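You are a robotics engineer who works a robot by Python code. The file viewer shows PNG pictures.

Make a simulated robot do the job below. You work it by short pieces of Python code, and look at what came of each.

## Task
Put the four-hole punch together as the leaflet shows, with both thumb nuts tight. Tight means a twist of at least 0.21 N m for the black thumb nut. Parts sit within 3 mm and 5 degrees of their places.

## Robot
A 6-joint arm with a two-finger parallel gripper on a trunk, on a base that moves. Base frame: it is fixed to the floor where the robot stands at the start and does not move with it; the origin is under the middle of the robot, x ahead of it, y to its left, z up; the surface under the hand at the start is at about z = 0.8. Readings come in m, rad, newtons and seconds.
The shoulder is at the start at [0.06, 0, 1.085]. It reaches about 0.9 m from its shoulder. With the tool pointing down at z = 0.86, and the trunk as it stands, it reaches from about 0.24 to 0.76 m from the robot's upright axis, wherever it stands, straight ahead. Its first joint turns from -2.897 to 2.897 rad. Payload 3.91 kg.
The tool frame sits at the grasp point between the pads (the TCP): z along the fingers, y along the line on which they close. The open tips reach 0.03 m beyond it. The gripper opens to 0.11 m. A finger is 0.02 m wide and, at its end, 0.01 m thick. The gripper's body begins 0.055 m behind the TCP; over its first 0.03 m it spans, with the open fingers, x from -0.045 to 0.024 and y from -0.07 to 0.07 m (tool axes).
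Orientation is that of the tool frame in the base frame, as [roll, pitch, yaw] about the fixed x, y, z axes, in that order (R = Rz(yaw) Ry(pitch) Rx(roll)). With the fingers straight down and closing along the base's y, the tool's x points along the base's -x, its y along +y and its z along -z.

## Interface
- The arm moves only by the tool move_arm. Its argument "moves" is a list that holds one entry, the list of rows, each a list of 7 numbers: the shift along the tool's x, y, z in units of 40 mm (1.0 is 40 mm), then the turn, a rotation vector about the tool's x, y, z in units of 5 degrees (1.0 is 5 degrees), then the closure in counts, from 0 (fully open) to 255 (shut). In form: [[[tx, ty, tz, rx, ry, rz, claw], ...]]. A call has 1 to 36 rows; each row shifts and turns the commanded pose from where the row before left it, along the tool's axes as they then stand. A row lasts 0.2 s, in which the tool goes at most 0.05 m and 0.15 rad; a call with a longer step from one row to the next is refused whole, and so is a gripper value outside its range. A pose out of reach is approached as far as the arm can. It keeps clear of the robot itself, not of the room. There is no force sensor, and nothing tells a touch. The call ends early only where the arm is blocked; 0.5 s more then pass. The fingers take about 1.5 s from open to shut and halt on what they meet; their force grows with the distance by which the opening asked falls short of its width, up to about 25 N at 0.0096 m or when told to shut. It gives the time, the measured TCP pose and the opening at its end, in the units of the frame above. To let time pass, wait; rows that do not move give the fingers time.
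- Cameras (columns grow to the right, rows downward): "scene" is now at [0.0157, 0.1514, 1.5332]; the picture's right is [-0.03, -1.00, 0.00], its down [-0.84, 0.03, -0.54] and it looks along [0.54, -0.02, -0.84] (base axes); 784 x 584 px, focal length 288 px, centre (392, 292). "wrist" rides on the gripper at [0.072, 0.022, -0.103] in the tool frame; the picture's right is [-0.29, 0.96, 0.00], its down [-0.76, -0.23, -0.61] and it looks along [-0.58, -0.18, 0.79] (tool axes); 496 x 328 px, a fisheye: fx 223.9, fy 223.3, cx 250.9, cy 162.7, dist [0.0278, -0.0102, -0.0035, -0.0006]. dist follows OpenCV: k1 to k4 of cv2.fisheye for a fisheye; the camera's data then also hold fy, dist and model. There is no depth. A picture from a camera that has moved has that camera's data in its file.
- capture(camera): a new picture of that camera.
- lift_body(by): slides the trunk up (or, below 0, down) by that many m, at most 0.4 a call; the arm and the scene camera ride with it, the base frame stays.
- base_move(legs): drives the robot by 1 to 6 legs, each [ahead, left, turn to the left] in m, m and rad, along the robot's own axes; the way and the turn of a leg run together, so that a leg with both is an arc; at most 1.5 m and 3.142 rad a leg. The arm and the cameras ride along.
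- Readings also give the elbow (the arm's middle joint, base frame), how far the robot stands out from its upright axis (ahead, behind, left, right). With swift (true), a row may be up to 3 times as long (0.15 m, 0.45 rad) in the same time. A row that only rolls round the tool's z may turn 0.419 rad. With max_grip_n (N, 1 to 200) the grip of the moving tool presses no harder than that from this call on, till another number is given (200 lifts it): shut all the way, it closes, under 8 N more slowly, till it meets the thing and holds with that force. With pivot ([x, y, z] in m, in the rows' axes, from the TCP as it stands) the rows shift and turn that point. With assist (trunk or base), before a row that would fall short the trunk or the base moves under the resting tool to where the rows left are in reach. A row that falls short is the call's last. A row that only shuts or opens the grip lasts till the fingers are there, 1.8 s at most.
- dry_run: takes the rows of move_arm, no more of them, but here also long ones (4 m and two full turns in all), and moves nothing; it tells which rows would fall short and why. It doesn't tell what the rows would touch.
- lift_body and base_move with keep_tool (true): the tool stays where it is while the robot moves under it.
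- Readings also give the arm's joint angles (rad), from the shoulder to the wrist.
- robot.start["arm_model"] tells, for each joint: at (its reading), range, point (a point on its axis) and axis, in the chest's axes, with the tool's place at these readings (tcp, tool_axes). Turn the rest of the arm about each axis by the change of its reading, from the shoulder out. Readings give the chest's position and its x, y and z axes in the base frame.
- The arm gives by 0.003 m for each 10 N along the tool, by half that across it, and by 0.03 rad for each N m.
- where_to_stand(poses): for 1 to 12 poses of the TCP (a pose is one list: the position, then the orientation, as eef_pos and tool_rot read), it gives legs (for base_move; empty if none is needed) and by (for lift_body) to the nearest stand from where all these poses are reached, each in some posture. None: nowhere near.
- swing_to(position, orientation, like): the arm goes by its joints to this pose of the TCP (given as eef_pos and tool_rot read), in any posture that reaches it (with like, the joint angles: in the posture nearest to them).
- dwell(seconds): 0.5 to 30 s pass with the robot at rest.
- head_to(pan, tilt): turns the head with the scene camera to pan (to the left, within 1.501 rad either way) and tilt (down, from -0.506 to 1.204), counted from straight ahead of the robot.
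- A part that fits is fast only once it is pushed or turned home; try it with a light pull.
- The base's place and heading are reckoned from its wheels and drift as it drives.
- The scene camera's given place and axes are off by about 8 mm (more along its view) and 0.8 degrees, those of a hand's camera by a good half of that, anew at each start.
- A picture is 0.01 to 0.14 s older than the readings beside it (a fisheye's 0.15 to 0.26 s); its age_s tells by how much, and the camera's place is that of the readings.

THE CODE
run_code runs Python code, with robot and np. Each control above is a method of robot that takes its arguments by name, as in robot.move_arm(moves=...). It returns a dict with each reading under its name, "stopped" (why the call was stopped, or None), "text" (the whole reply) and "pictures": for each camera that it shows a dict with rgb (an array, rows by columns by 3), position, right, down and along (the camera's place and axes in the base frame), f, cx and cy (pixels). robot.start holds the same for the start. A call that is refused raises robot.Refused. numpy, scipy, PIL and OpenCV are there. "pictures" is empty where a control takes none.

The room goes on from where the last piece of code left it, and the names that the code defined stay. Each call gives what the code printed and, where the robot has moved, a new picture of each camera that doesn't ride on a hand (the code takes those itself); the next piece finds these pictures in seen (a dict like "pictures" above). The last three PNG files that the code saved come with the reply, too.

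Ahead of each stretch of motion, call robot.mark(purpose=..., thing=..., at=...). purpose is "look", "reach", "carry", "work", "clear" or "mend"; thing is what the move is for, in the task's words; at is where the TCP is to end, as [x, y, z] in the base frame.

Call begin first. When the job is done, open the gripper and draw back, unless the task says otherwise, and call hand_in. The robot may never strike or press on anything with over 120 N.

Request:
begin()

```text
The code runs in /workdir/runs/start0.
time_s: 0.0
eef_pos: [0.3902, 0.075, 1.1376]
tool_rot: [3.142, -0.002, -3.142]
opening: 0.1098
joint angles: [-0.222, 0.134, 0.0, 1.67, 0.0, 1.337, 0.222]
elbow: [0.0788, 0.004, 1.4483]
trunk travel left (down, up): [-0.525, 0.065]
robot x, y, heading: [-0.0008, 0.0036, 0.001]
stands out: [0.437, 0.296, 0.296, 0.296]
chest position: [0.0006, 0.0017, 1.0844]
chest axes: [[1.0, 0.0, -0.0003], [0.0, 1.0, -0.0006], [0.0003, 0.0006, 1.0]]
head pan, tilt: [-0.03, 0.998]
at 0 s; pictures: scene
```

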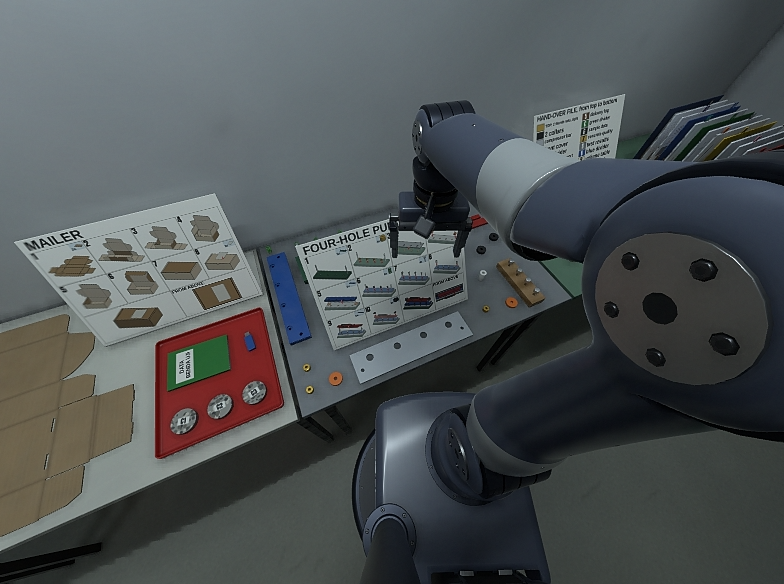

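```python
import pprint
from PIL import Image
print({k:v for k,v in robot.start.items() if k not in('pictures','text')})
s=robot.capture(camera="scene"); w=robot.capture(camera="wrist")
p=s['pictures']['scene']; print({k:v for k,v in p.items() if k!='rgb'})
p2=w['pictures']['wrist']; print({k:v for k,v in p2.items() if k!='rgb'})
Image.fromarray(p['rgb']).crop((250,180,590,430)).resize((1360,1000),Image.LANCZOS).save('a.png')
Image.fromarray(p2['rgb']).resize((1488,984),Image.LANCZOS).save('b.png')
```

```text
{'stopped': None, 'time_s': 0.0, 'eef_pos': [0.3902, 0.075, 1.1376], 'tool_rot': [3.142, -0.002, -3.142], 'opening': 0.1098, 'joint angles': [-0.222, 0.134, 0.0, 1.67, 0.0, 1.337, 0.222], 'elbow': [0.0788, 0.004, 1.4483], 'trunk travel left (down, up)': [-0.525, 0.065], 'robot x, y, heading': [-0.0008, 0.0036, 0.001], 'stands out': [0.437, 0.296, 0.296, 0.296], 'chest position': [0.0006, 0.0017, 1.0844], 'chest axes': [[1.0, 0.0, -0.0003], [0.0, 1.0, -0.0006], [0.0003, 0.0006, 1.0]], 'head pan, tilt': [-0.03, 0.998], 'arm_model': {'at': [-0.22201, 0.13369, 0.0, 1.67028, -0.00017, 1.33762, 0.22218], 'range': [[-2.86234, 2.86234], [-1.46608, 2.05949], [0.0, 0.0], [0.03491, 2.6529], [-2.86234, 2.86234], [-2.00713, 2.00713], [-3.00197, 3.00197]], 'point': [[0.0598, -0.0005, -0.1655], [0.0597, -0.0006, 0.0002], [0.0739, 0.0025, 0.1084], [0.078, 0.0033, 0.3649], [0.1732, 0.0249, 0.3109], [0.3901, 0.0738, 0.2582], [0.3901, 0.0739, 0.1882]], 'axis': [[0.0003, 0.0006, -1.0], [-0.2202, 0.9754, 0.0005], [0.0, 0.0, 0.0], [-0.2202, 0.9754, 0.0005], [0.9491, 0.2144, -0.2308], [-0.2202, 0.9754, 0.0004], [0.0003, 0.0005, -1.0]], 'slides': [False, False, False, False, False, False, False], 'tcp': [0.3902, 0.0739, 0.0532], 'tool_axes': [[-1.0, 0.0, -0.0003], [0.0, 1.0, 0.0005], [0.0003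, 0.0005, -1.0]]}}
{'position': array([0.0157, 0.1514, 1.5332]), 'right': array([-3.010e-02, -9.995e-01,  6.000e-04]), 'down': array([-0.8407,  0.025 , -0.5409]), 'along': array([ 0.5407, -0.0168, -0.8411]), 'f': 287.6, 'cx': 392.0, 'cy': 292.0, 'age_s': 0.08}
{'position': array([0.3178, 0.0971, 1.2393]), 'right': array([ 0.2906,  0.9569, -0.0021]), 'down': array([ 0.7606, -0.2297,  0.6072]), 'along': array([ 0.5805, -0.1781, -0.7945]), 'f': 223.9, 'cx': 250.9, 'cy': 162.7, 'fy': 223.3, 'dist': array([ 0.0278, -0.0102, -0.0035, -0.0006]), 'model': 'fisheye', 'age_s': 0.192}
at 0 s; pictures: a.png, b.png
```

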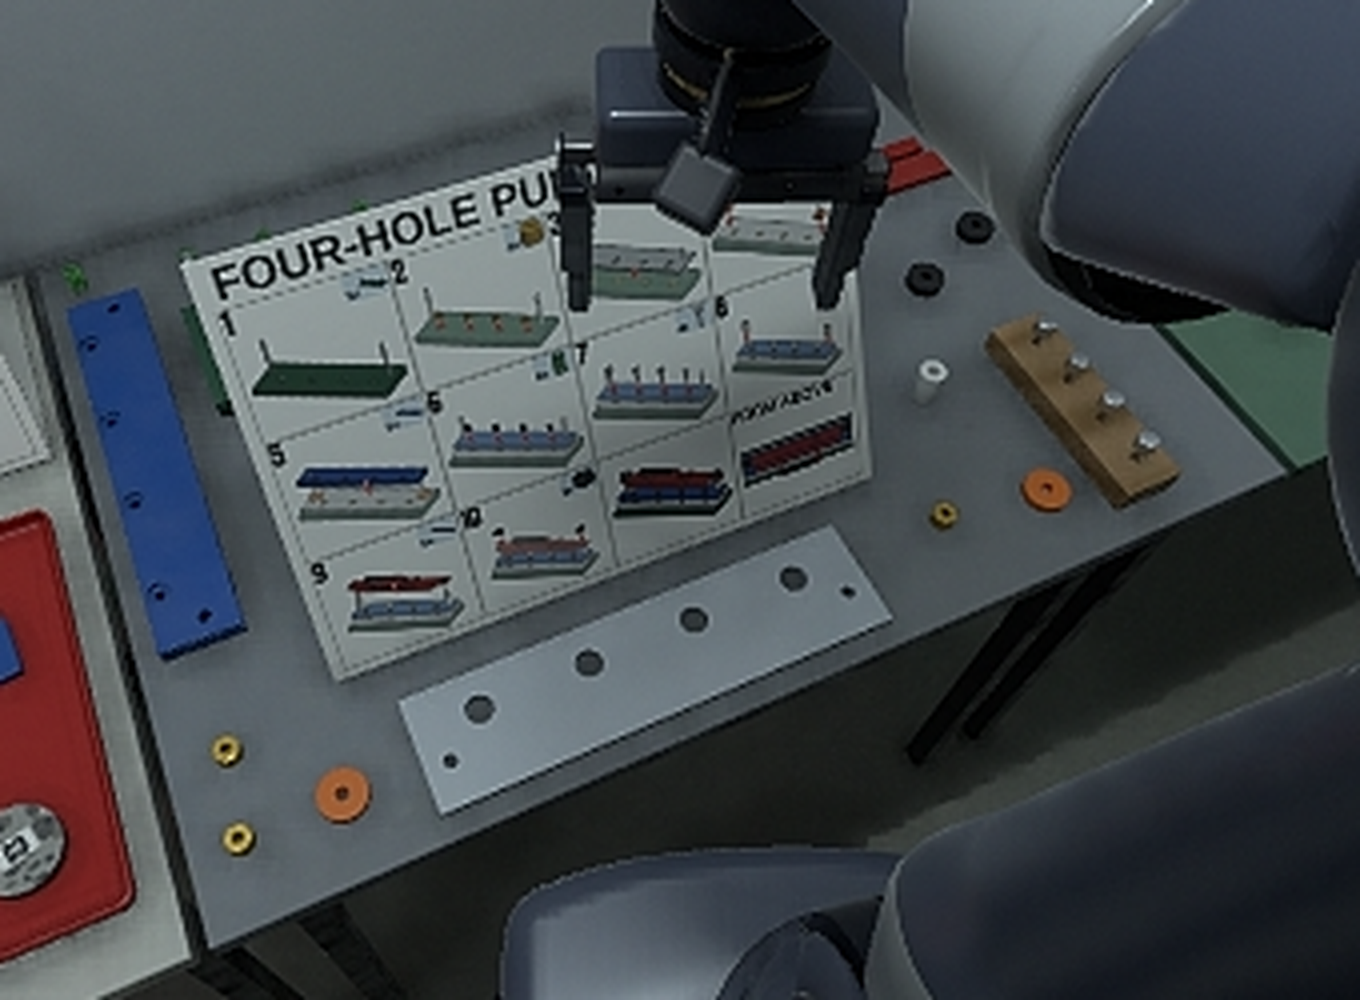

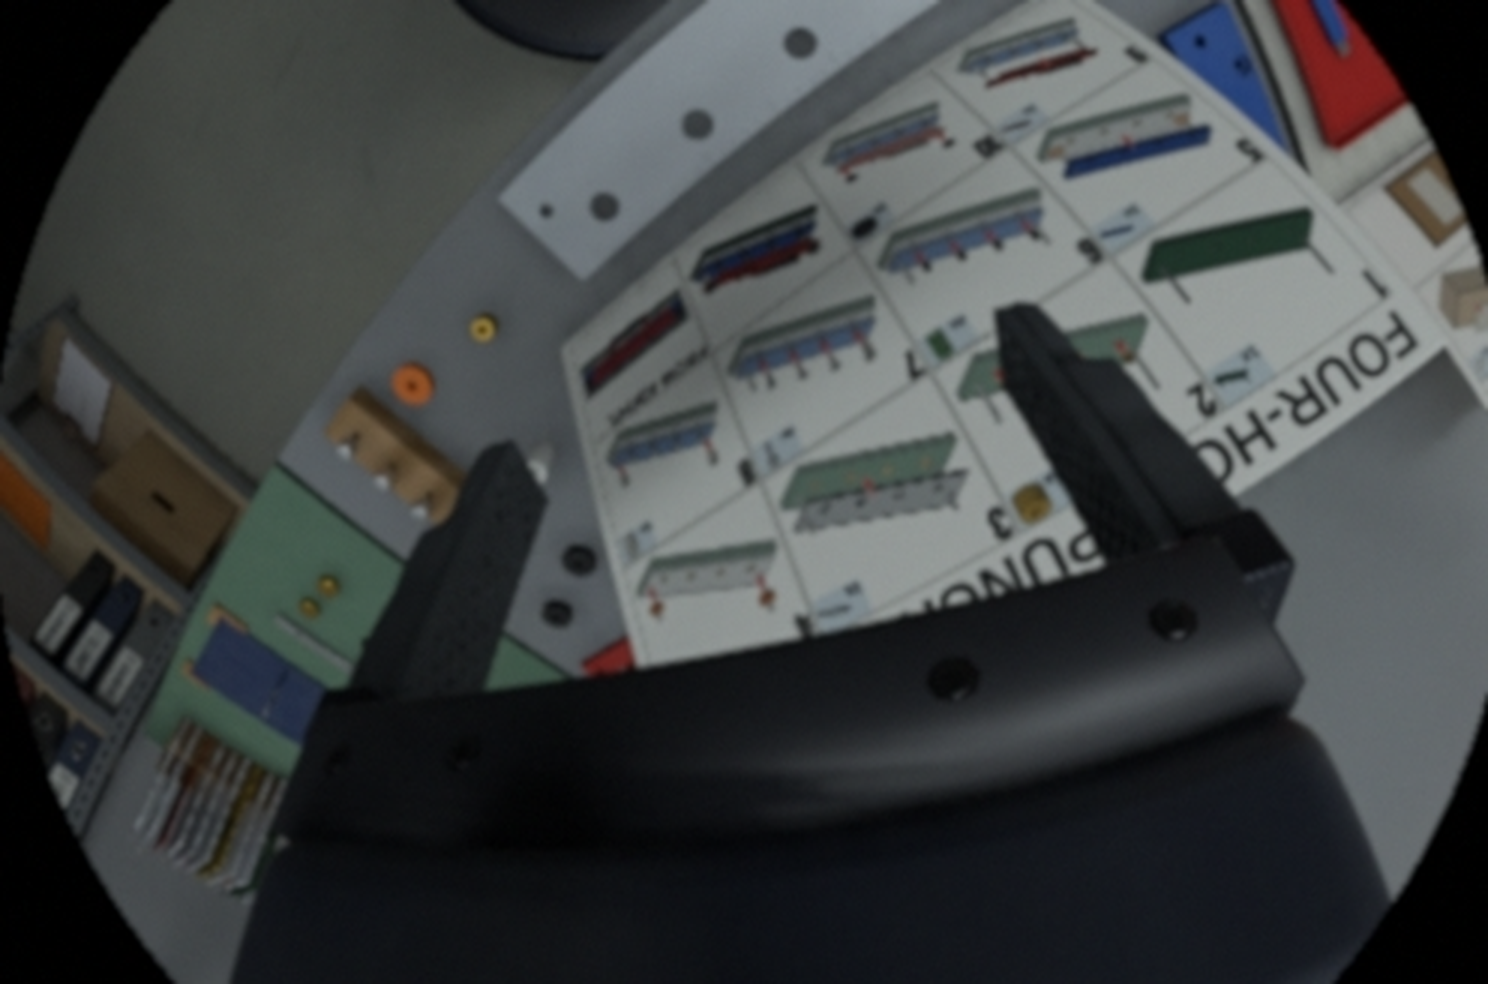

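```python
import cv2
from scipy.spatial.transform import Rotation as Rot
np.set_printoptions(precision=4,suppress=True,linewidth=150)
def cam_R(p): return np.array([p['right'],p['down'],p['along']]).T
def ray(p,u,v):
    if p.get('model')=='fisheye':
        K=np.array([[p['f'],0,p['cx']],[0,p['fy'],p['cy']],[0,0,1.]])
        x=(u-p['cx'])/p['f']; y=(v-p['cy'])/p['fy']; td=np.hypot(x,y); th=td; k=p['dist']
        for _ in range(20):
            f=th*(1+k[0]*th**2+k[1]*th**4+k[2]*th**6+k[3]*th**8)-td
            th-=f/(1+3*k[0]*th**2+5*k[1]*th**4+7*k[2]*th**6+9*k[3]*th**8)
        d=np.array([np.sin(th)*x/max(td,1e-9),np.sin(th)*y/max(td,1e-9),np.cos(th)])
    else:
        d=np.array([(u-p['cx'])/p['f'],(v-p['cy'])/p['f'],1.])
    d=cam_R(p)@d
    return d/np.linalg.norm(d)
def onz(p,u,v,z=0.8):
    d=ray(p,u,v); o=np.array(p['position']); return o+d*(z-o[2])/d[2]
def proj(p,X):
    X=np.asarray(X,float); c=(X-np.array(p['position']))@cam_R(p)
    if p.get('model')=='fisheye':
        r=np.hypot(c[...,0],c[...,1]); th=np.arctan2(r,c[...,2]); k=p['dist']
        td=th*(1+k[0]*th**2+k[1]*th**4+k[2]*th**6+k[3]*th**8); s=td/np.maximum(r,1e-12)
        return np.stack([p['cx']+p['f']*s*c[...,0],p['cy']+p['fy']*s*c[...,1]],-1)
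    return np.stack([p['cx']+p['f']*c[...,0]/c[...,2],p['cy']+p['f']*c[...,1]/c[...,2]],-1)
def tri(obs):
    A=np.zeros((3,3));b=np.zeros(3)
    for p,u,v in obs:
        d=ray(p,u,v);M=np.eye(3)-np.outer(d,d);A+=M;b+=M@np.array(p['position'])
    X=np.linalg.solve(A,b); return X,[np.round(proj(p,X)-[u,v],1) for p,u,v in obs]
def ortho(p,c,w,h,z=0.8,res=0.001,yaw=0):
    # top view: up = heading yaw, 
    a=np.array([np.cos(yaw),np.sin(yaw),0]); l=np.array([-np.sin(yaw),np.cos(yaw),0])
    W=int(w/res);H=int(h/res)
    uu,vv=np.meshgrid(np.arange(W),np.arange(H))
    X=np.array([c[0],c[1],z])+((H/2-vv)*res)[...,None]*a+((W/2-uu)*res)[...,None]*l
    q=proj(p,X).astype(np.float32)
    return cv2.remap(p['rgb'],q[...,0],q[...,1],cv2.INTER_CUBIC)
S0=p;W0=p2
c=lambda x,y:(250+x/4-0.375,180+y/4-0.375)
for n,xy in dict(tabFL=(207,948),tabFR=(1292,470),tabBL=(30,270),lfBL=(338,680),lfBR=(872,478),die1=(226,748),die2=(237,838),die3=(944,514),or1=(342,794),or2=(1046,488),wh=(925,398),nut1=(925,280),nut2=(974,228),pl1=(400,703),pl2=(444,814),pl3=(892,619),pl4=(832,526),bl1=(68,310),bl2=(136,290),bl3=(245,628),bl4=(163,655),gr=(225,412)).items():
    print(n,onz(S0,*c(*xy)))
print(tri([(S0,*c(338,680)),(W0,1075/3,-10/3)]))
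print('lfBR',tri([(S0,*c(872,478)),(W0,561/3,347/3)]))
print('lfTL',tri([(S0,*c(181,265)),(W0,1446/3,348/3)]))
print('or2',tri([(S0,*c(1046,488)),(W0,412/3,385/3)]))
print('die3',tri([(S0,*c(944,514)),(W0,483/3,328/3)]))
print('pl3',tri([(S0,*c(892,619)),(W0,499/3,199/3)]))
print('pl4',tri([(S0,*c(832,526)),(W0,584/3,279/3)]))
Image.fromarray(ortho(S0,(0.45,0.05),1.4,1.0)).save('a.png')
```

```text
tabFL [0.1424 0.362  0.8   ]
tabFR [ 0.4527 -0.4039  0.8   ]
tabBL [0.6801 0.5854 0.8   ]
lfBL [0.3078 0.2976 0.8   ]
lfBR [ 0.4551 -0.088   0.8   ]
die1 [0.2633 0.3666 0.8   ]
die2 [0.2058 0.3523 0.8   ]
die3 [ 0.4228 -0.1354  0.8   ]
or1 [0.2312 0.2891 0.8   ]
or2 [ 0.4426 -0.2156  0.8   ]
wh [ 0.5266 -0.142   0.8   ]
nut1 [ 0.6468 -0.1658  0.8   ]
nut2 [ 0.7044 -0.2199  0.8   ]
pl1 [0.2904 0.2552 0.8   ]
pl2 [0.2167 0.2239 0.8   ]
pl3 [ 0.3409 -0.0822  0.8   ]
pl4 [ 0.4153 -0.0519  0.8   ]
bl1 [0.6355 0.5445 0.8   ]
bl2 [0.6554 0.4924 0.8   ]
bl3 [0.3475 0.3646 0.8   ]
bl4 [0.3293 0.4178 0.8   ]
gr [0.5294 0.4022 0.8   ]
(array([0.3161, 0.3051, 0.7908]), [array([-1.9, -1.6]), array([-3.2, -1.5])])
lfBR (array([ 0.4819, -0.107 ,  0.7634]), [array([ 1.9, -1.4]), array([ 2. , -2.4])])
lfTL (array([0.4502, 0.3504, 1.0647]), [array([-0.4, -3. ]), array([-1.7, -5. ])])
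or2 (array([ 0.4553, -0.2275,  0.7931]), [array([ 2. , -2.6]), array([ 1.6, -3.6])])
die3 (array([ 0.4379, -0.1495,  0.7837]), [array([ 2.1, -1.8]), array([ 2.1, -2.9])])
pl3 (array([ 0.355 , -0.0968,  0.7754]), [array([ 2.2, -1.1]), array([ 2.4, -2.1])])
pl4 (array([ 0.4373, -0.0673,  0.7641]), [array([ 1.6, -0.8]), array([ 1.9, -1.5])])
at 0 s; pictures: a.png
```

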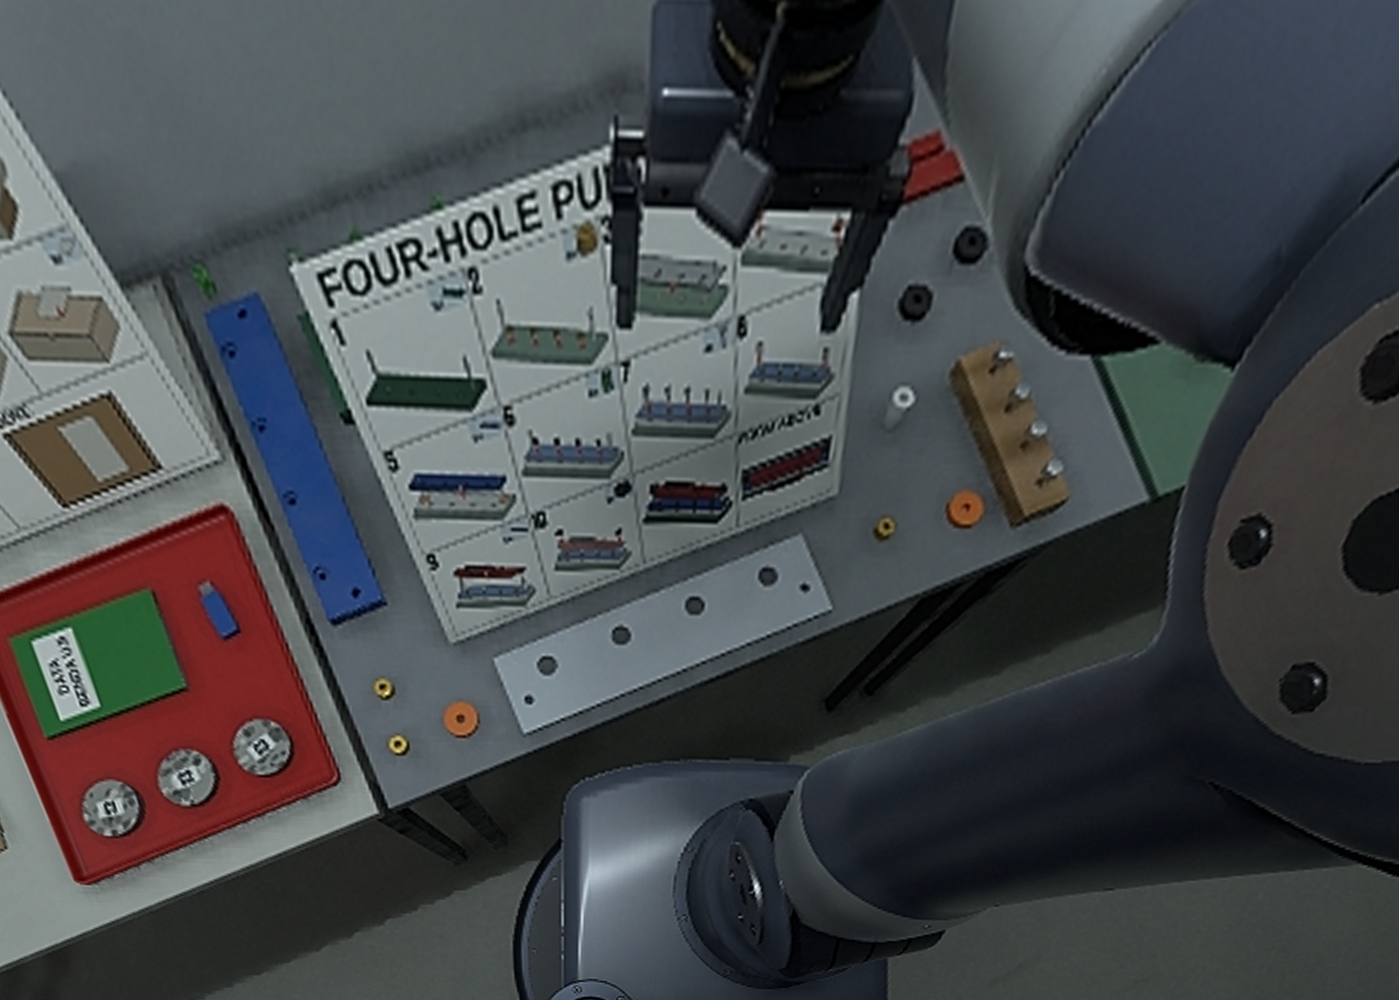

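```python
def rect(p,O,U,V,res=0.0003,m=0.01):
    # O top-left, U right vec, V down vec
    lu=np.linalg.norm(U);lv=np.linalg.norm(V)
    a=np.arange(-m,lu+m,res);b=np.arange(-m,lv+m,res)
    aa,bb=np.meshgrid(a,b)
    X=O+aa[...,None]*U/lu+bb[...,None]*V/lv
    q=proj(p,X).astype(np.float32)
    return cv2.remap(p['rgb'],q[...,0],q[...,1],cv2.INTER_LANCZOS4)
TL=np.array([0.4502,0.3504,1.0647]);BL=np.array([0.316,0.305,0.785]);BR=np.array([0.475,-0.10,0.775])
def avg(cam,n=6):
    ps=[robot.capture(camera=cam)['pictures'][cam] for _ in range(n)]
    q=dict(ps[-1]); q['rgb']=np.clip(np.mean([x['rgb'].astype(float) for x in ps],0)+.5,0,255).astype(np.uint8); return q
S0=avg('scene');W0=avg('wrist')
Image.fromarray(rect(S0,TL,BR-BL,BL-TL)).save('a.png')
im=rect(W0,TL,BR-BL,BL-TL)
Image.fromarray(np.clip(im*1.5,0,255).astype(np.uint8)).save('b.png')
```

```text
at 0 s; pictures: a.png, b.png
```

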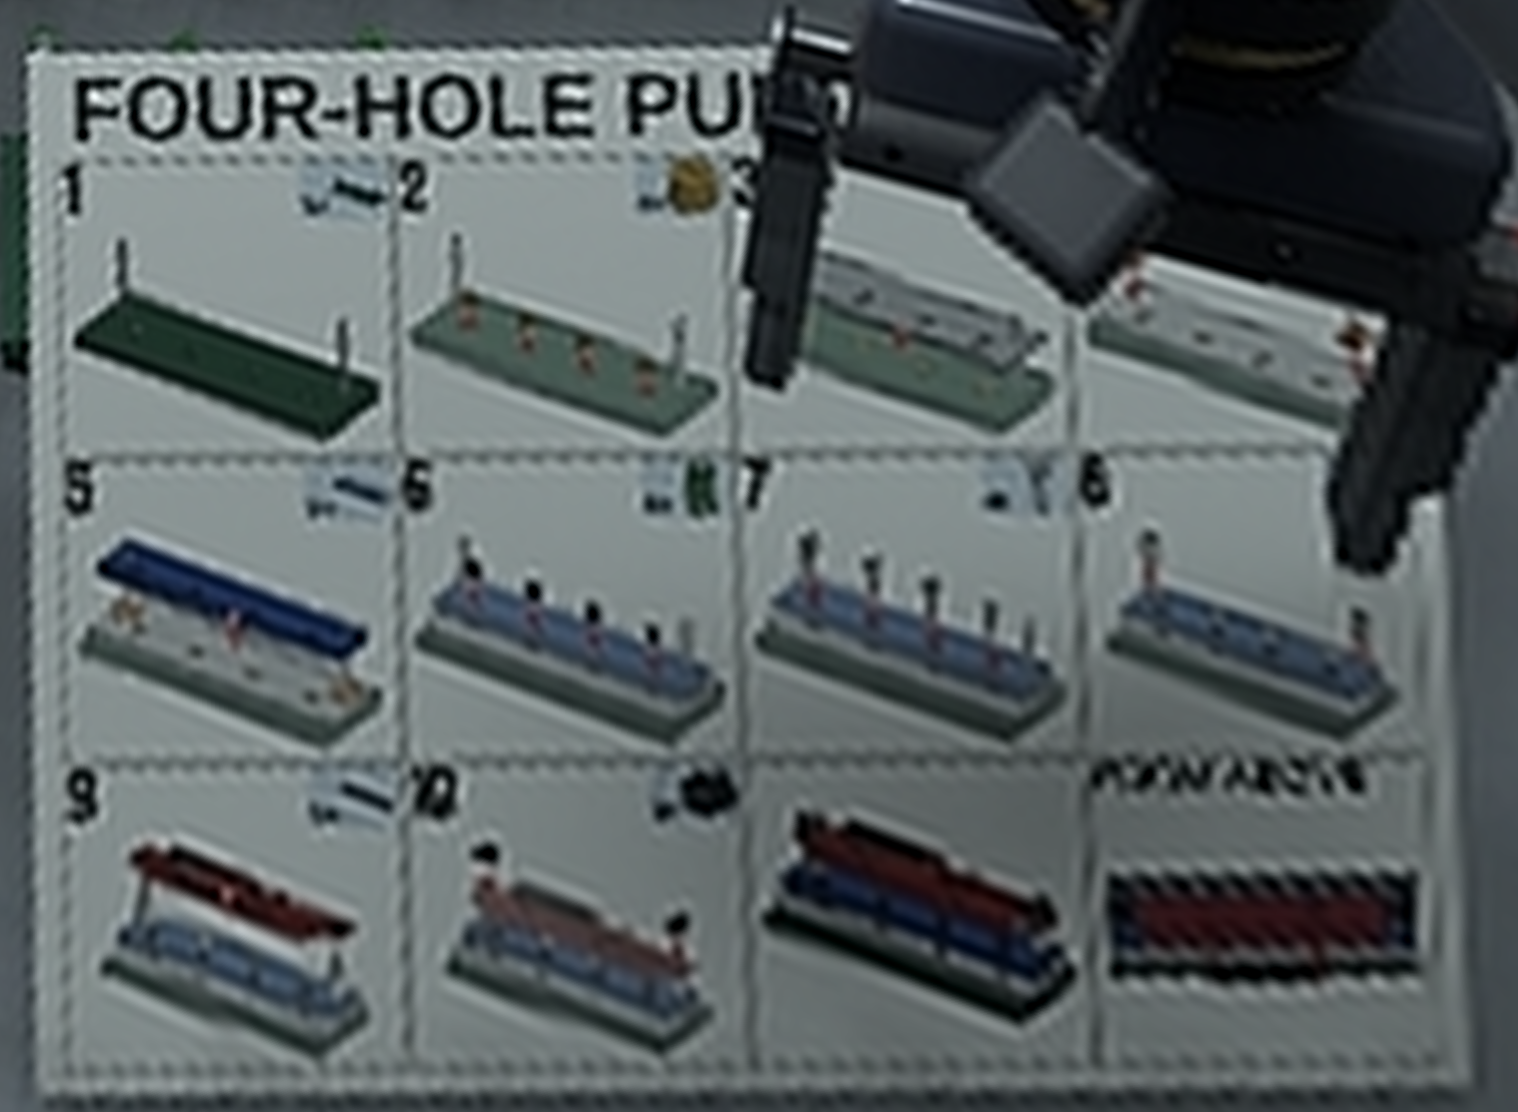

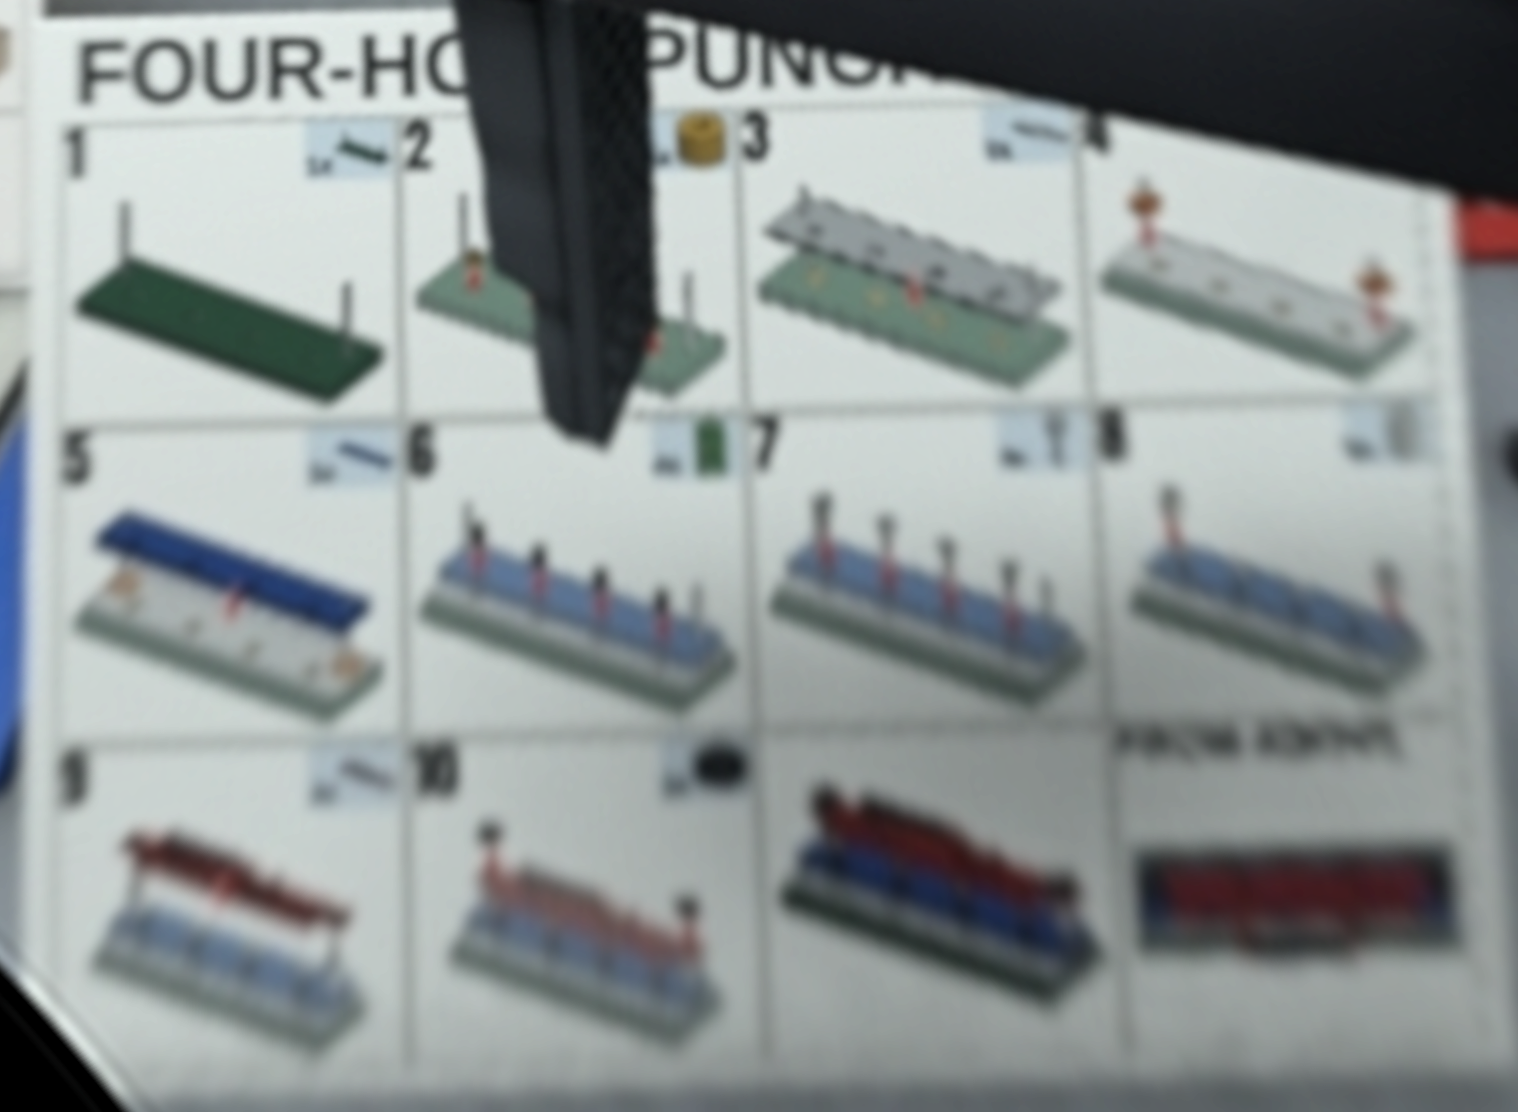

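```python
def gam(im,g=0.6): return (255*(im/255.)**g).astype(np.uint8)
def crop(p,box,s=4,g=1.0):
    im=Image.fromarray(gam(p['rgb'],g)).crop(box); return im.resize((int(im.width*s),int(im.height*s)),Image.LANCZOS)
crop(S0,(240,290,640,584),3.5,0.55).save('a.png')
crop(W0,(0,0,496,328),3,0.6).save('b.png')
for z in (0.3,0.4,0.7,0.8,0.9,0.92):
    print(z,onz(S0,440,393,z),onz(S0,377,408,z),onz(S0,352,480,z),onz(S0,390,528,z))
print(onz(S0,479,369,0),onz(S0,492,365,0),onz(S0,346,436,0),onz(S0,330,440,0))
```

```text
0.3 [ 0.3033 -0.0577  0.3   ] [0.2522 0.2043 0.3   ] [0.0109 0.2944 0.3   ] [-0.1273  0.1616  0.3   ]
0.4 [ 0.28   -0.0408  0.4   ] [0.2331 0.2    0.4   ] [0.0113 0.2828 0.4   ] [-0.1157  0.1608  0.4   ]
0.7 [0.21   0.0101 0.7   ] [0.1755 0.1871 0.7   ] [0.0124 0.248  0.7   ] [-0.0809  0.1583  0.7   ]
0.8 [0.1867 0.0271 0.8   ] [0.1563 0.1828 0.8   ] [0.0128 0.2364 0.8   ] [-0.0693  0.1575  0.8   ]
0.9 [0.1634 0.044  0.9   ] [0.1372 0.1785 0.9   ] [0.0132 0.2248 0.9   ] [-0.0577  0.1567  0.9   ]
0.92 [0.1587 0.0474 0.92  ] [0.1333 0.1777 0.92  ] [0.0133 0.2225 0.92  ] [-0.0554  0.1565  0.92  ]
[ 0.4924 -0.3346  0.    ] [ 0.5123 -0.4097  0.    ] [0.1875 0.3659 0.    ] [0.1726 0.4411 0.    ]
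at 0 s; pictures: a.png, b.png
```

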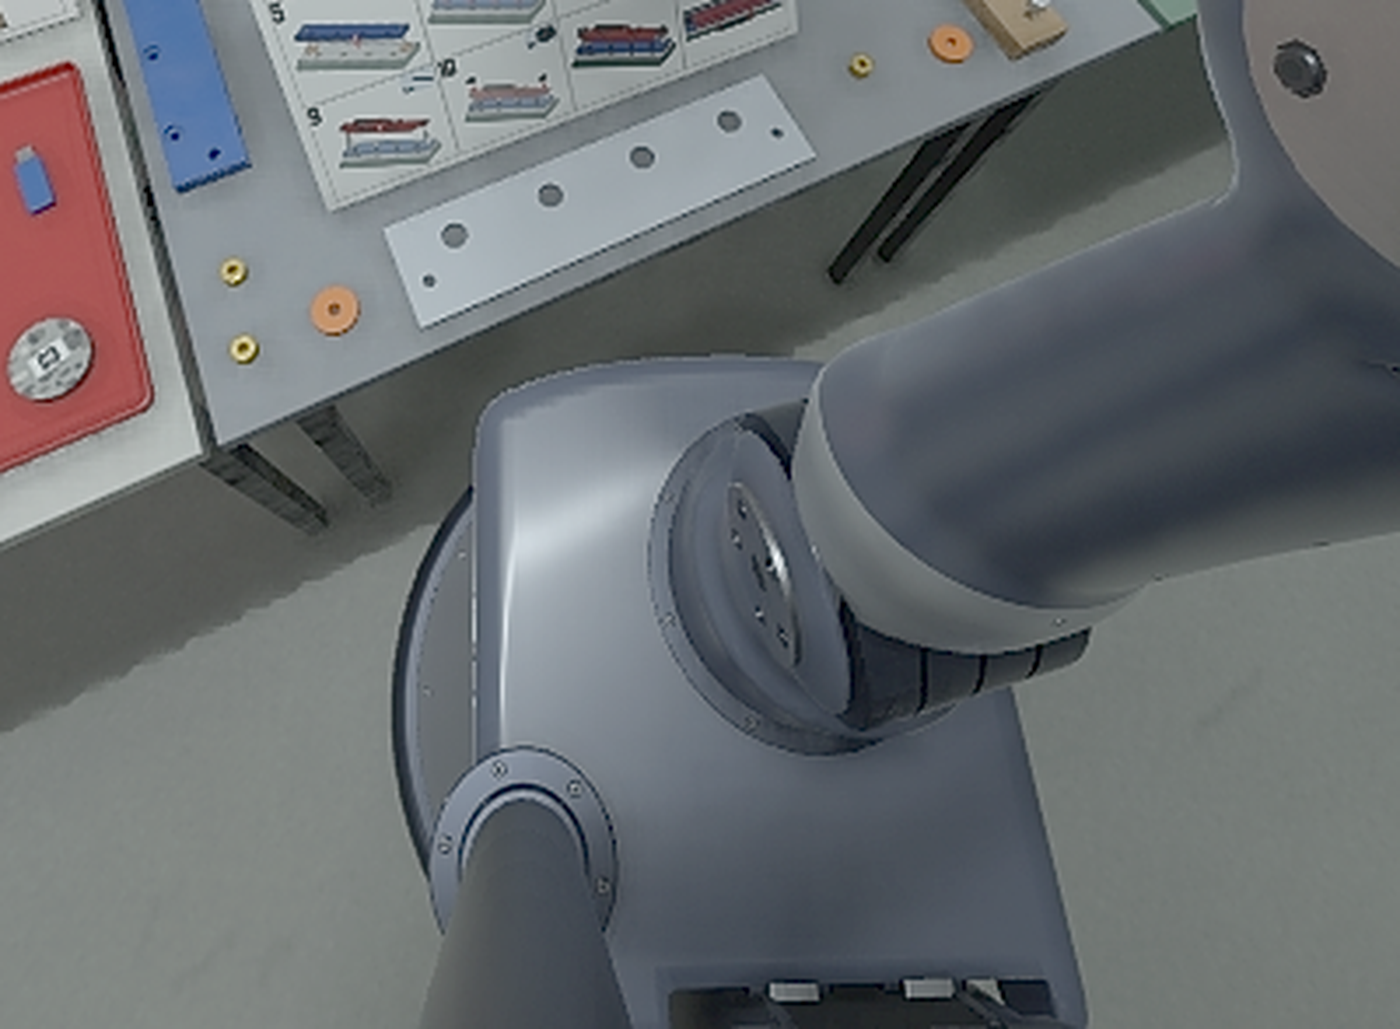

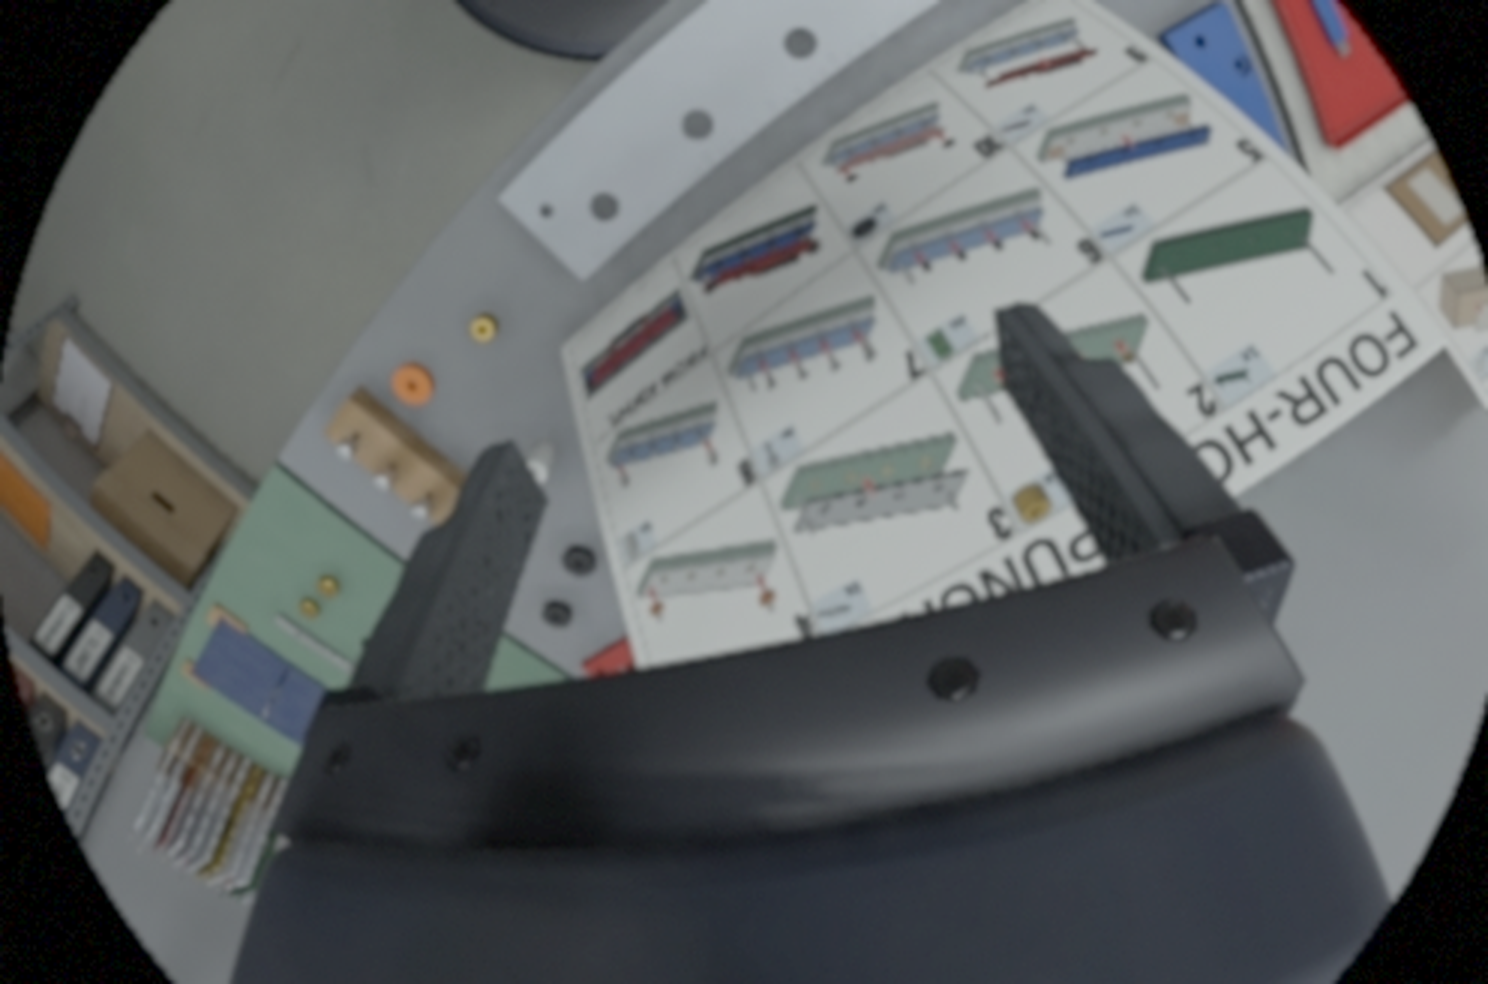

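```python
def show(r):
    print({k:r[k] for k in ('stopped','time_s','eef_pos','tool_rot','opening','joint angles','elbow','robot x, y, heading','trunk travel left (down, up)') if k in r})
robot.mark(purpose="look",thing="punch base behind the leaflet",at=[0.39,0.24,1.2])
r=robot.lift_body(by=0.06); show(r)
r=robot.base_move(legs=[[0.055,-0.005,0.385]]); show(r); print(r['text'])
S1=avg('scene');W1=avg('wrist')
crop(W1,(0,0,496,328),3,0.7).save('b.png')
```

```text
{'stopped': None, 'time_s': 1.3, 'eef_pos': [0.3908, 0.0755, 1.1977], 'tool_rot': [-3.14, -0.002, -3.142], 'opening': 0.1098, 'joint angles': [-0.223, 0.134, 0.0, 1.672, 0.0, 1.335, 0.223], 'elbow': [0.0768, 0.0053, 1.5111], 'robot x, y, heading': [-0.0008, 0.0036, 0.001], 'trunk travel left (down, up)': [-0.585, 0.005]}
{'stopped': None, 'time_s': 2.9, 'eef_pos': [0.3911, 0.2181, 1.1992], 'tool_rot': [-3.139, 0.001, -2.766], 'opening': 0.1098, 'joint angles': [-0.223, 0.134, 0.0, 1.67, -0.002, 1.337, 0.223], 'elbow': [0.1261, 0.0379, 1.5092], 'robot x, y, heading': [0.0549, 0.0018, 0.375], 'trunk travel left (down, up)': [-0.585, 0.005]}
time_s: 2.9
eef_pos: [0.3911, 0.2181, 1.1992]
tool_rot: [-3.139, 0.001, -2.766]
opening: 0.1098
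joint angles: [-0.223, 0.134, 0.0, 1.67, -0.002, 1.337, 0.223]
elbow: [0.1261, 0.0379, 1.5092]
trunk travel left (down, up): [-0.585, 0.005]
robot x, y, heading: [0.0549, 0.0018, 0.375]
stands out: [0.437, 0.296, 0.296, 0.296]
chest position: [0.0548, 0.0061, 1.1449]
chest axes: [[0.9306, 0.3661, 0.0], [-0.3661, 0.9306, -0.0007], [-0.0002, 0.0006, 1.0]]
head pan, tilt: [-0.03, 0.998]
at 3 s; pictures: scene, b.png
```

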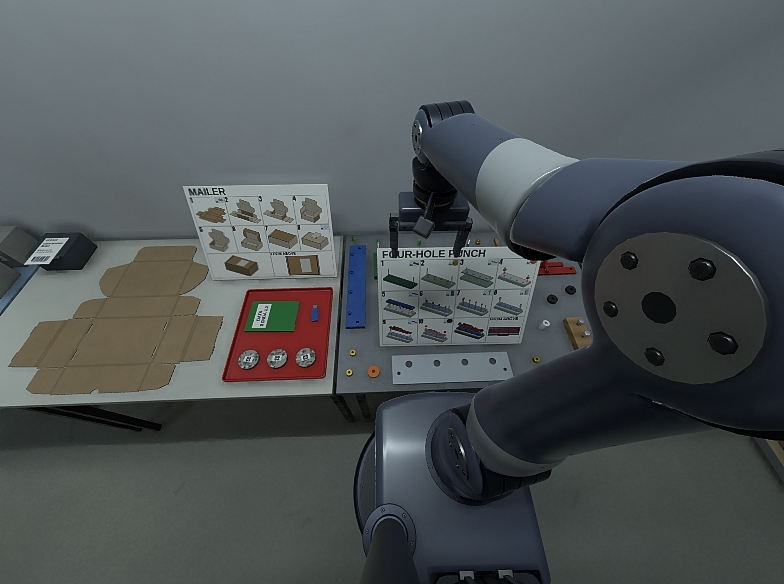

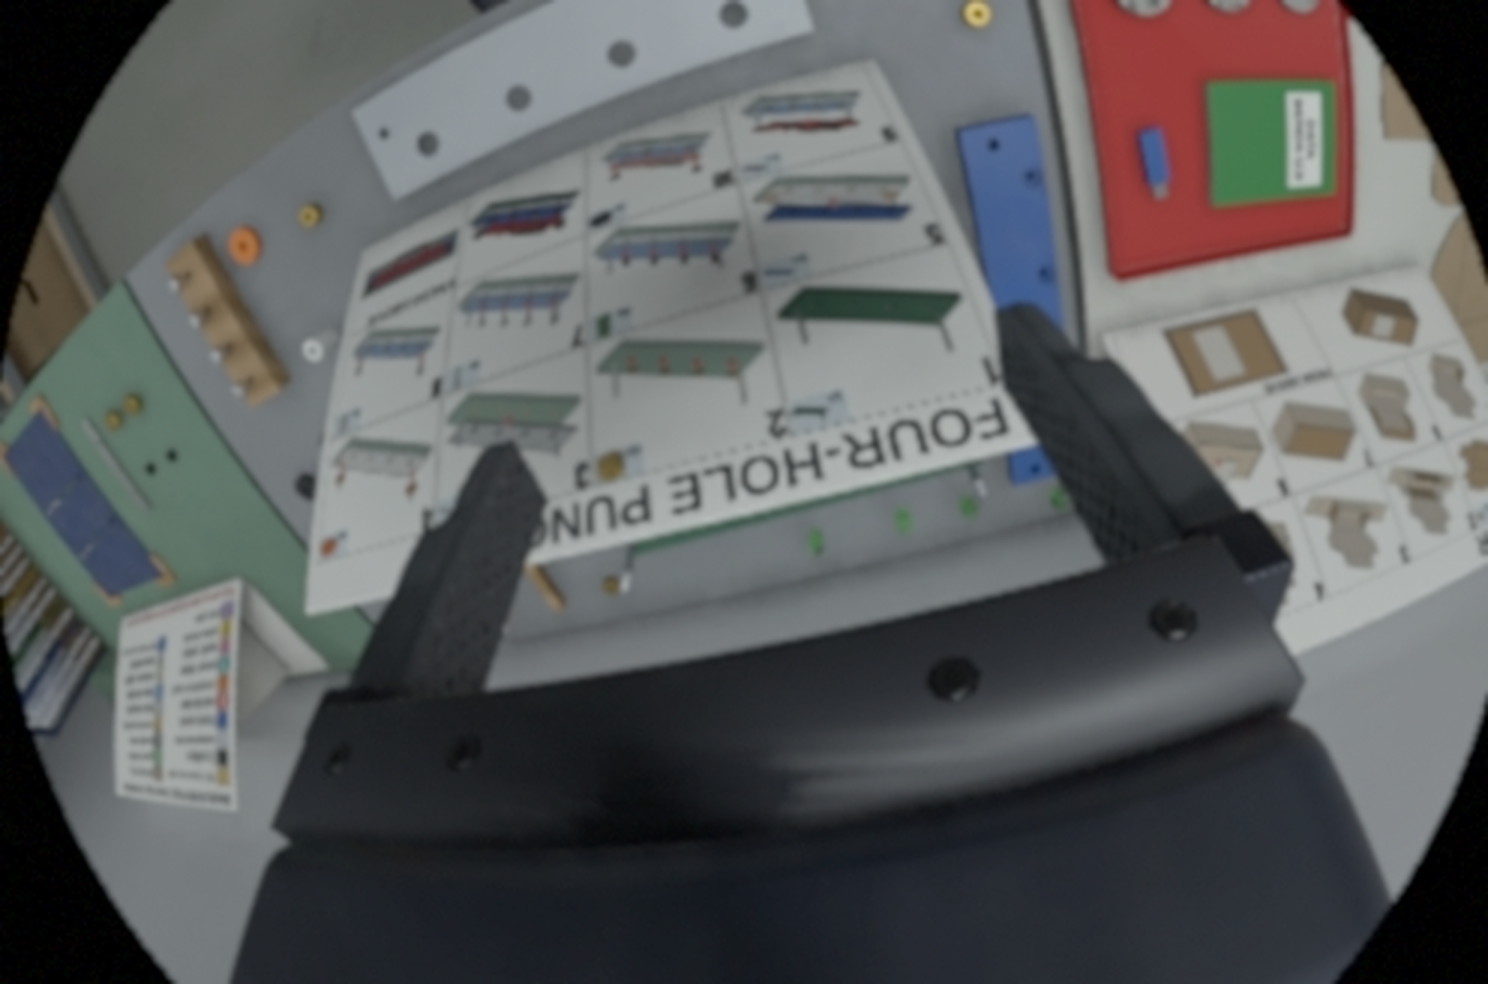

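```python
FO=np.array([0.0549,0.0018,0]);FY=0.375
RF=Rot.from_euler('z',FY).as_matrix()
def toF(X): return (np.asarray(X,float)-FO)@RF
def toB(X): return np.asarray(X,float)@RF.T+FO
crop(S1,(320,215,620,405),5,0.8).save('a.png')
print('TL',[toF(tri([(W0,1446/3,348/3),(S0,*c(181,265)),(S1,378,248)])[0])])
X,e=tri([(W1,305/3,612/3),(S1,531,247)]);print(toF(X),e)
X,e=tri([(W1,875/3,60/3),(S1,380,346)]);print(toF(X),e)
X,e=tri([(W1,364/3,249/3),(S1,522,343)]);print(toF(X),e)
X,e=tri([(W1,364/3,249/3),(W0,561/3,347/3)]);print(toF(X),e)
X,e=tri([(W1,244/3,245/3),(W0,412/3,385/3)]);print(toF(X),e)
X,e=tri([(W1,384/3,133/3),(W0,546/3,211/3)]);print(toF(X),e)
X,e=tri([(W1,622/3,53/3),(W0,800/3,43/3)]);print(toF(X),e)
print(toF(S1['position']),toF(W1['position']))
```

```text
TL [array([0.4884, 0.1763, 1.0674])]
[ 0.4575 -0.1783  1.1029] [array([-0.8, -7.5]), array([ 0.7, -5. ])]
[0.3495 0.1818 0.7764] [array([-0.7, -0.1]), array([-0.5, -0.2])]
[ 0.3473 -0.2536  0.7814] [array([ 1.3, -1.8]), array([ 1.6, -1.2])]
[ 0.3486 -0.2356  0.8179] [array([-0.1,  0.4]), array([-0.1, -0.5])]
[ 0.2901 -0.3495  0.8193] [array([-0.1,  0.4]), array([-0.1, -0.5])]
[ 0.2729 -0.1739  0.8148] [array([-0. ,  0.4]), array([-0.1, -0.4])]
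[0.2935 0.0153 0.8127] [array([-0. ,  0.3]), array([-0.1, -0.3])]
[0.0157 0.1548 1.5935] [0.3178 0.1006 1.2996]
at 3 s; pictures: a.png
```

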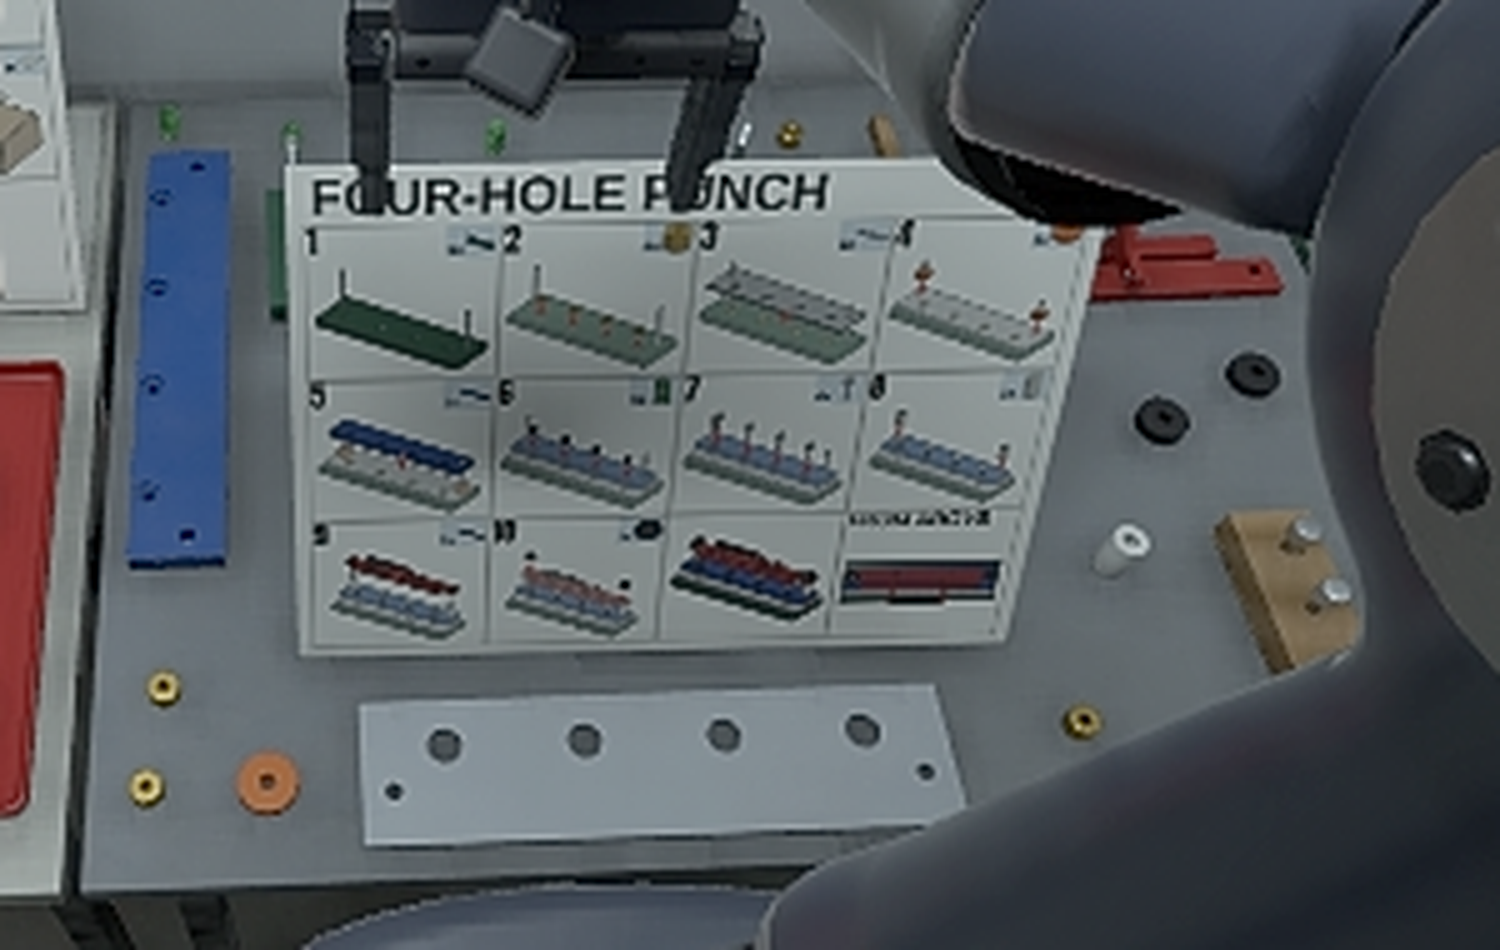

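```python
R0=np.array([[-1,0,0],[0,1,0],[0,0,-1.]])
def Rt(psi_deg,pitch=0,roll=0):
    # tool orientation in F: yaw psi, then lean about own y (pitch) and x
    return Rot.from_euler('z',psi_deg,degrees=True).as_matrix()@R0@Rot.from_euler('y',pitch,degrees=True).as_matrix()@Rot.from_euler('x',roll,degrees=True).as_matrix()
def poseF(r): return toF(r['eef_pos']), RF.T@Rot.from_euler('xyz',r['tool_rot']).as_matrix()
ST={'claw':0}
ST['r']=r; ST['p'],ST['R']=poseF(r)
def cl(w): return float(np.clip(255*(1-w/0.11),0,255))
def rows_from(poses,p=None,R=None):
    p=ST['p'] if p is None else p; R=ST['R'] if R is None else R; rows=[]
    for q,Q,cw in poses:
        t=R.T@(q-p)/0.04; rv=Rot.from_matrix(R.T@Q).as_rotvec(degrees=True)/5
        rows.append([float(x) for x in (*t,*rv,cw)]); p,R=q,Q
    return rows
def line(p1,R1=None,claw=None,v=0.04,w=0.13,p0=None,Rs=None,c0=None,n=None):
    p0=ST['p'] if p0 is None else p0; Rs=ST['R'] if Rs is None else Rs; c0=ST['claw'] if c0 is None else c0
    p1=np.asarray(p1,float);R1=Rs if R1 is None else R1; claw=c0 if claw is None else claw
    rv=Rot.from_matrix(Rs.T@R1).as_rotvec()
    n=n or max(1,int(np.ceil(max(np.linalg.norm(p1-p0)/v,np.linalg.norm(rv)/w))))
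    return [(p0+(p1-p0)*i/n,Rs@Rot.from_rotvec(rv*i/n).as_matrix(),claw) for i in range(1,n+1)]
LOG=[]
def run(poses,quiet=False,**kw):
    for i in range(0,len(poses),36):
        ch=poses[i:i+36]
        r=robot.move_arm(moves=[rows_from(ch)],**kw)
        ST['p'],ST['R'],ST['claw']=ch[-1]; ST['r']=r
        mp,mR=poseF(r)
        if r['stopped'] : print('STOPPED',r['stopped']); print(r['text']); ST['p'],ST['R']=mp,mR; break
    LOG.append((ST['p'].copy(),ST['R'].copy(),r))
    if not quiet: print('t',r['time_s'],'meas',mp,'err mm',np.round((mp-ST['p'])*1000,1),'rot err',np.round(Rot.from_matrix(mR@ST['R'].T).as_rotvec(degrees=True),2),'open',r['opening'],'q',r['joint angles'])
    return r
def mark(purpose,thing,atF): robot.mark(purpose=purpose,thing=thing,at=[float(round(x,4)) for x in toB(atF)])
def wcap(n=3):
    ps=[robot.capture(camera='wrist') for _ in range(n+1)][1:]
    q=dict(ps[-1]['pictures']['wrist']); q['rgb']=np.clip(np.mean([x['pictures']['wrist']['rgb'].astype(float) for x in ps],0)+.5,0,255).astype(np.uint8)
    q['rd']={k:v for k,v in ps[-1].items() if k!='pictures'}
    return q
tgt=np.array([0.62,0.0,1.15])
print(robot.dry_run(moves=[rows_from(line(tgt,Rt(0)))])['text'])
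mark('look','punch base behind the leaflet',tgt)
r=run(line(tgt,Rt(0)))
W2=wcap();S2=avg('scene')
crop(W2,(0,0,496,328),3,0.7).save('b.png')
print(W2['rd'])
```

```text
every row is in reach
t 5.3 meas [0.6166 0.0008 1.1465] err mm [-3.4  0.8 -3.5] rot err [-0.21  0.06 -0.02] open 0.1098 q [0.002, 0.752, 0.0, 0.96, 0.0, 1.428, -0.002]
{'stopped': None, 'text': 'taken', 'taken': ''}
at 5 s; pictures: scene, b.png
```

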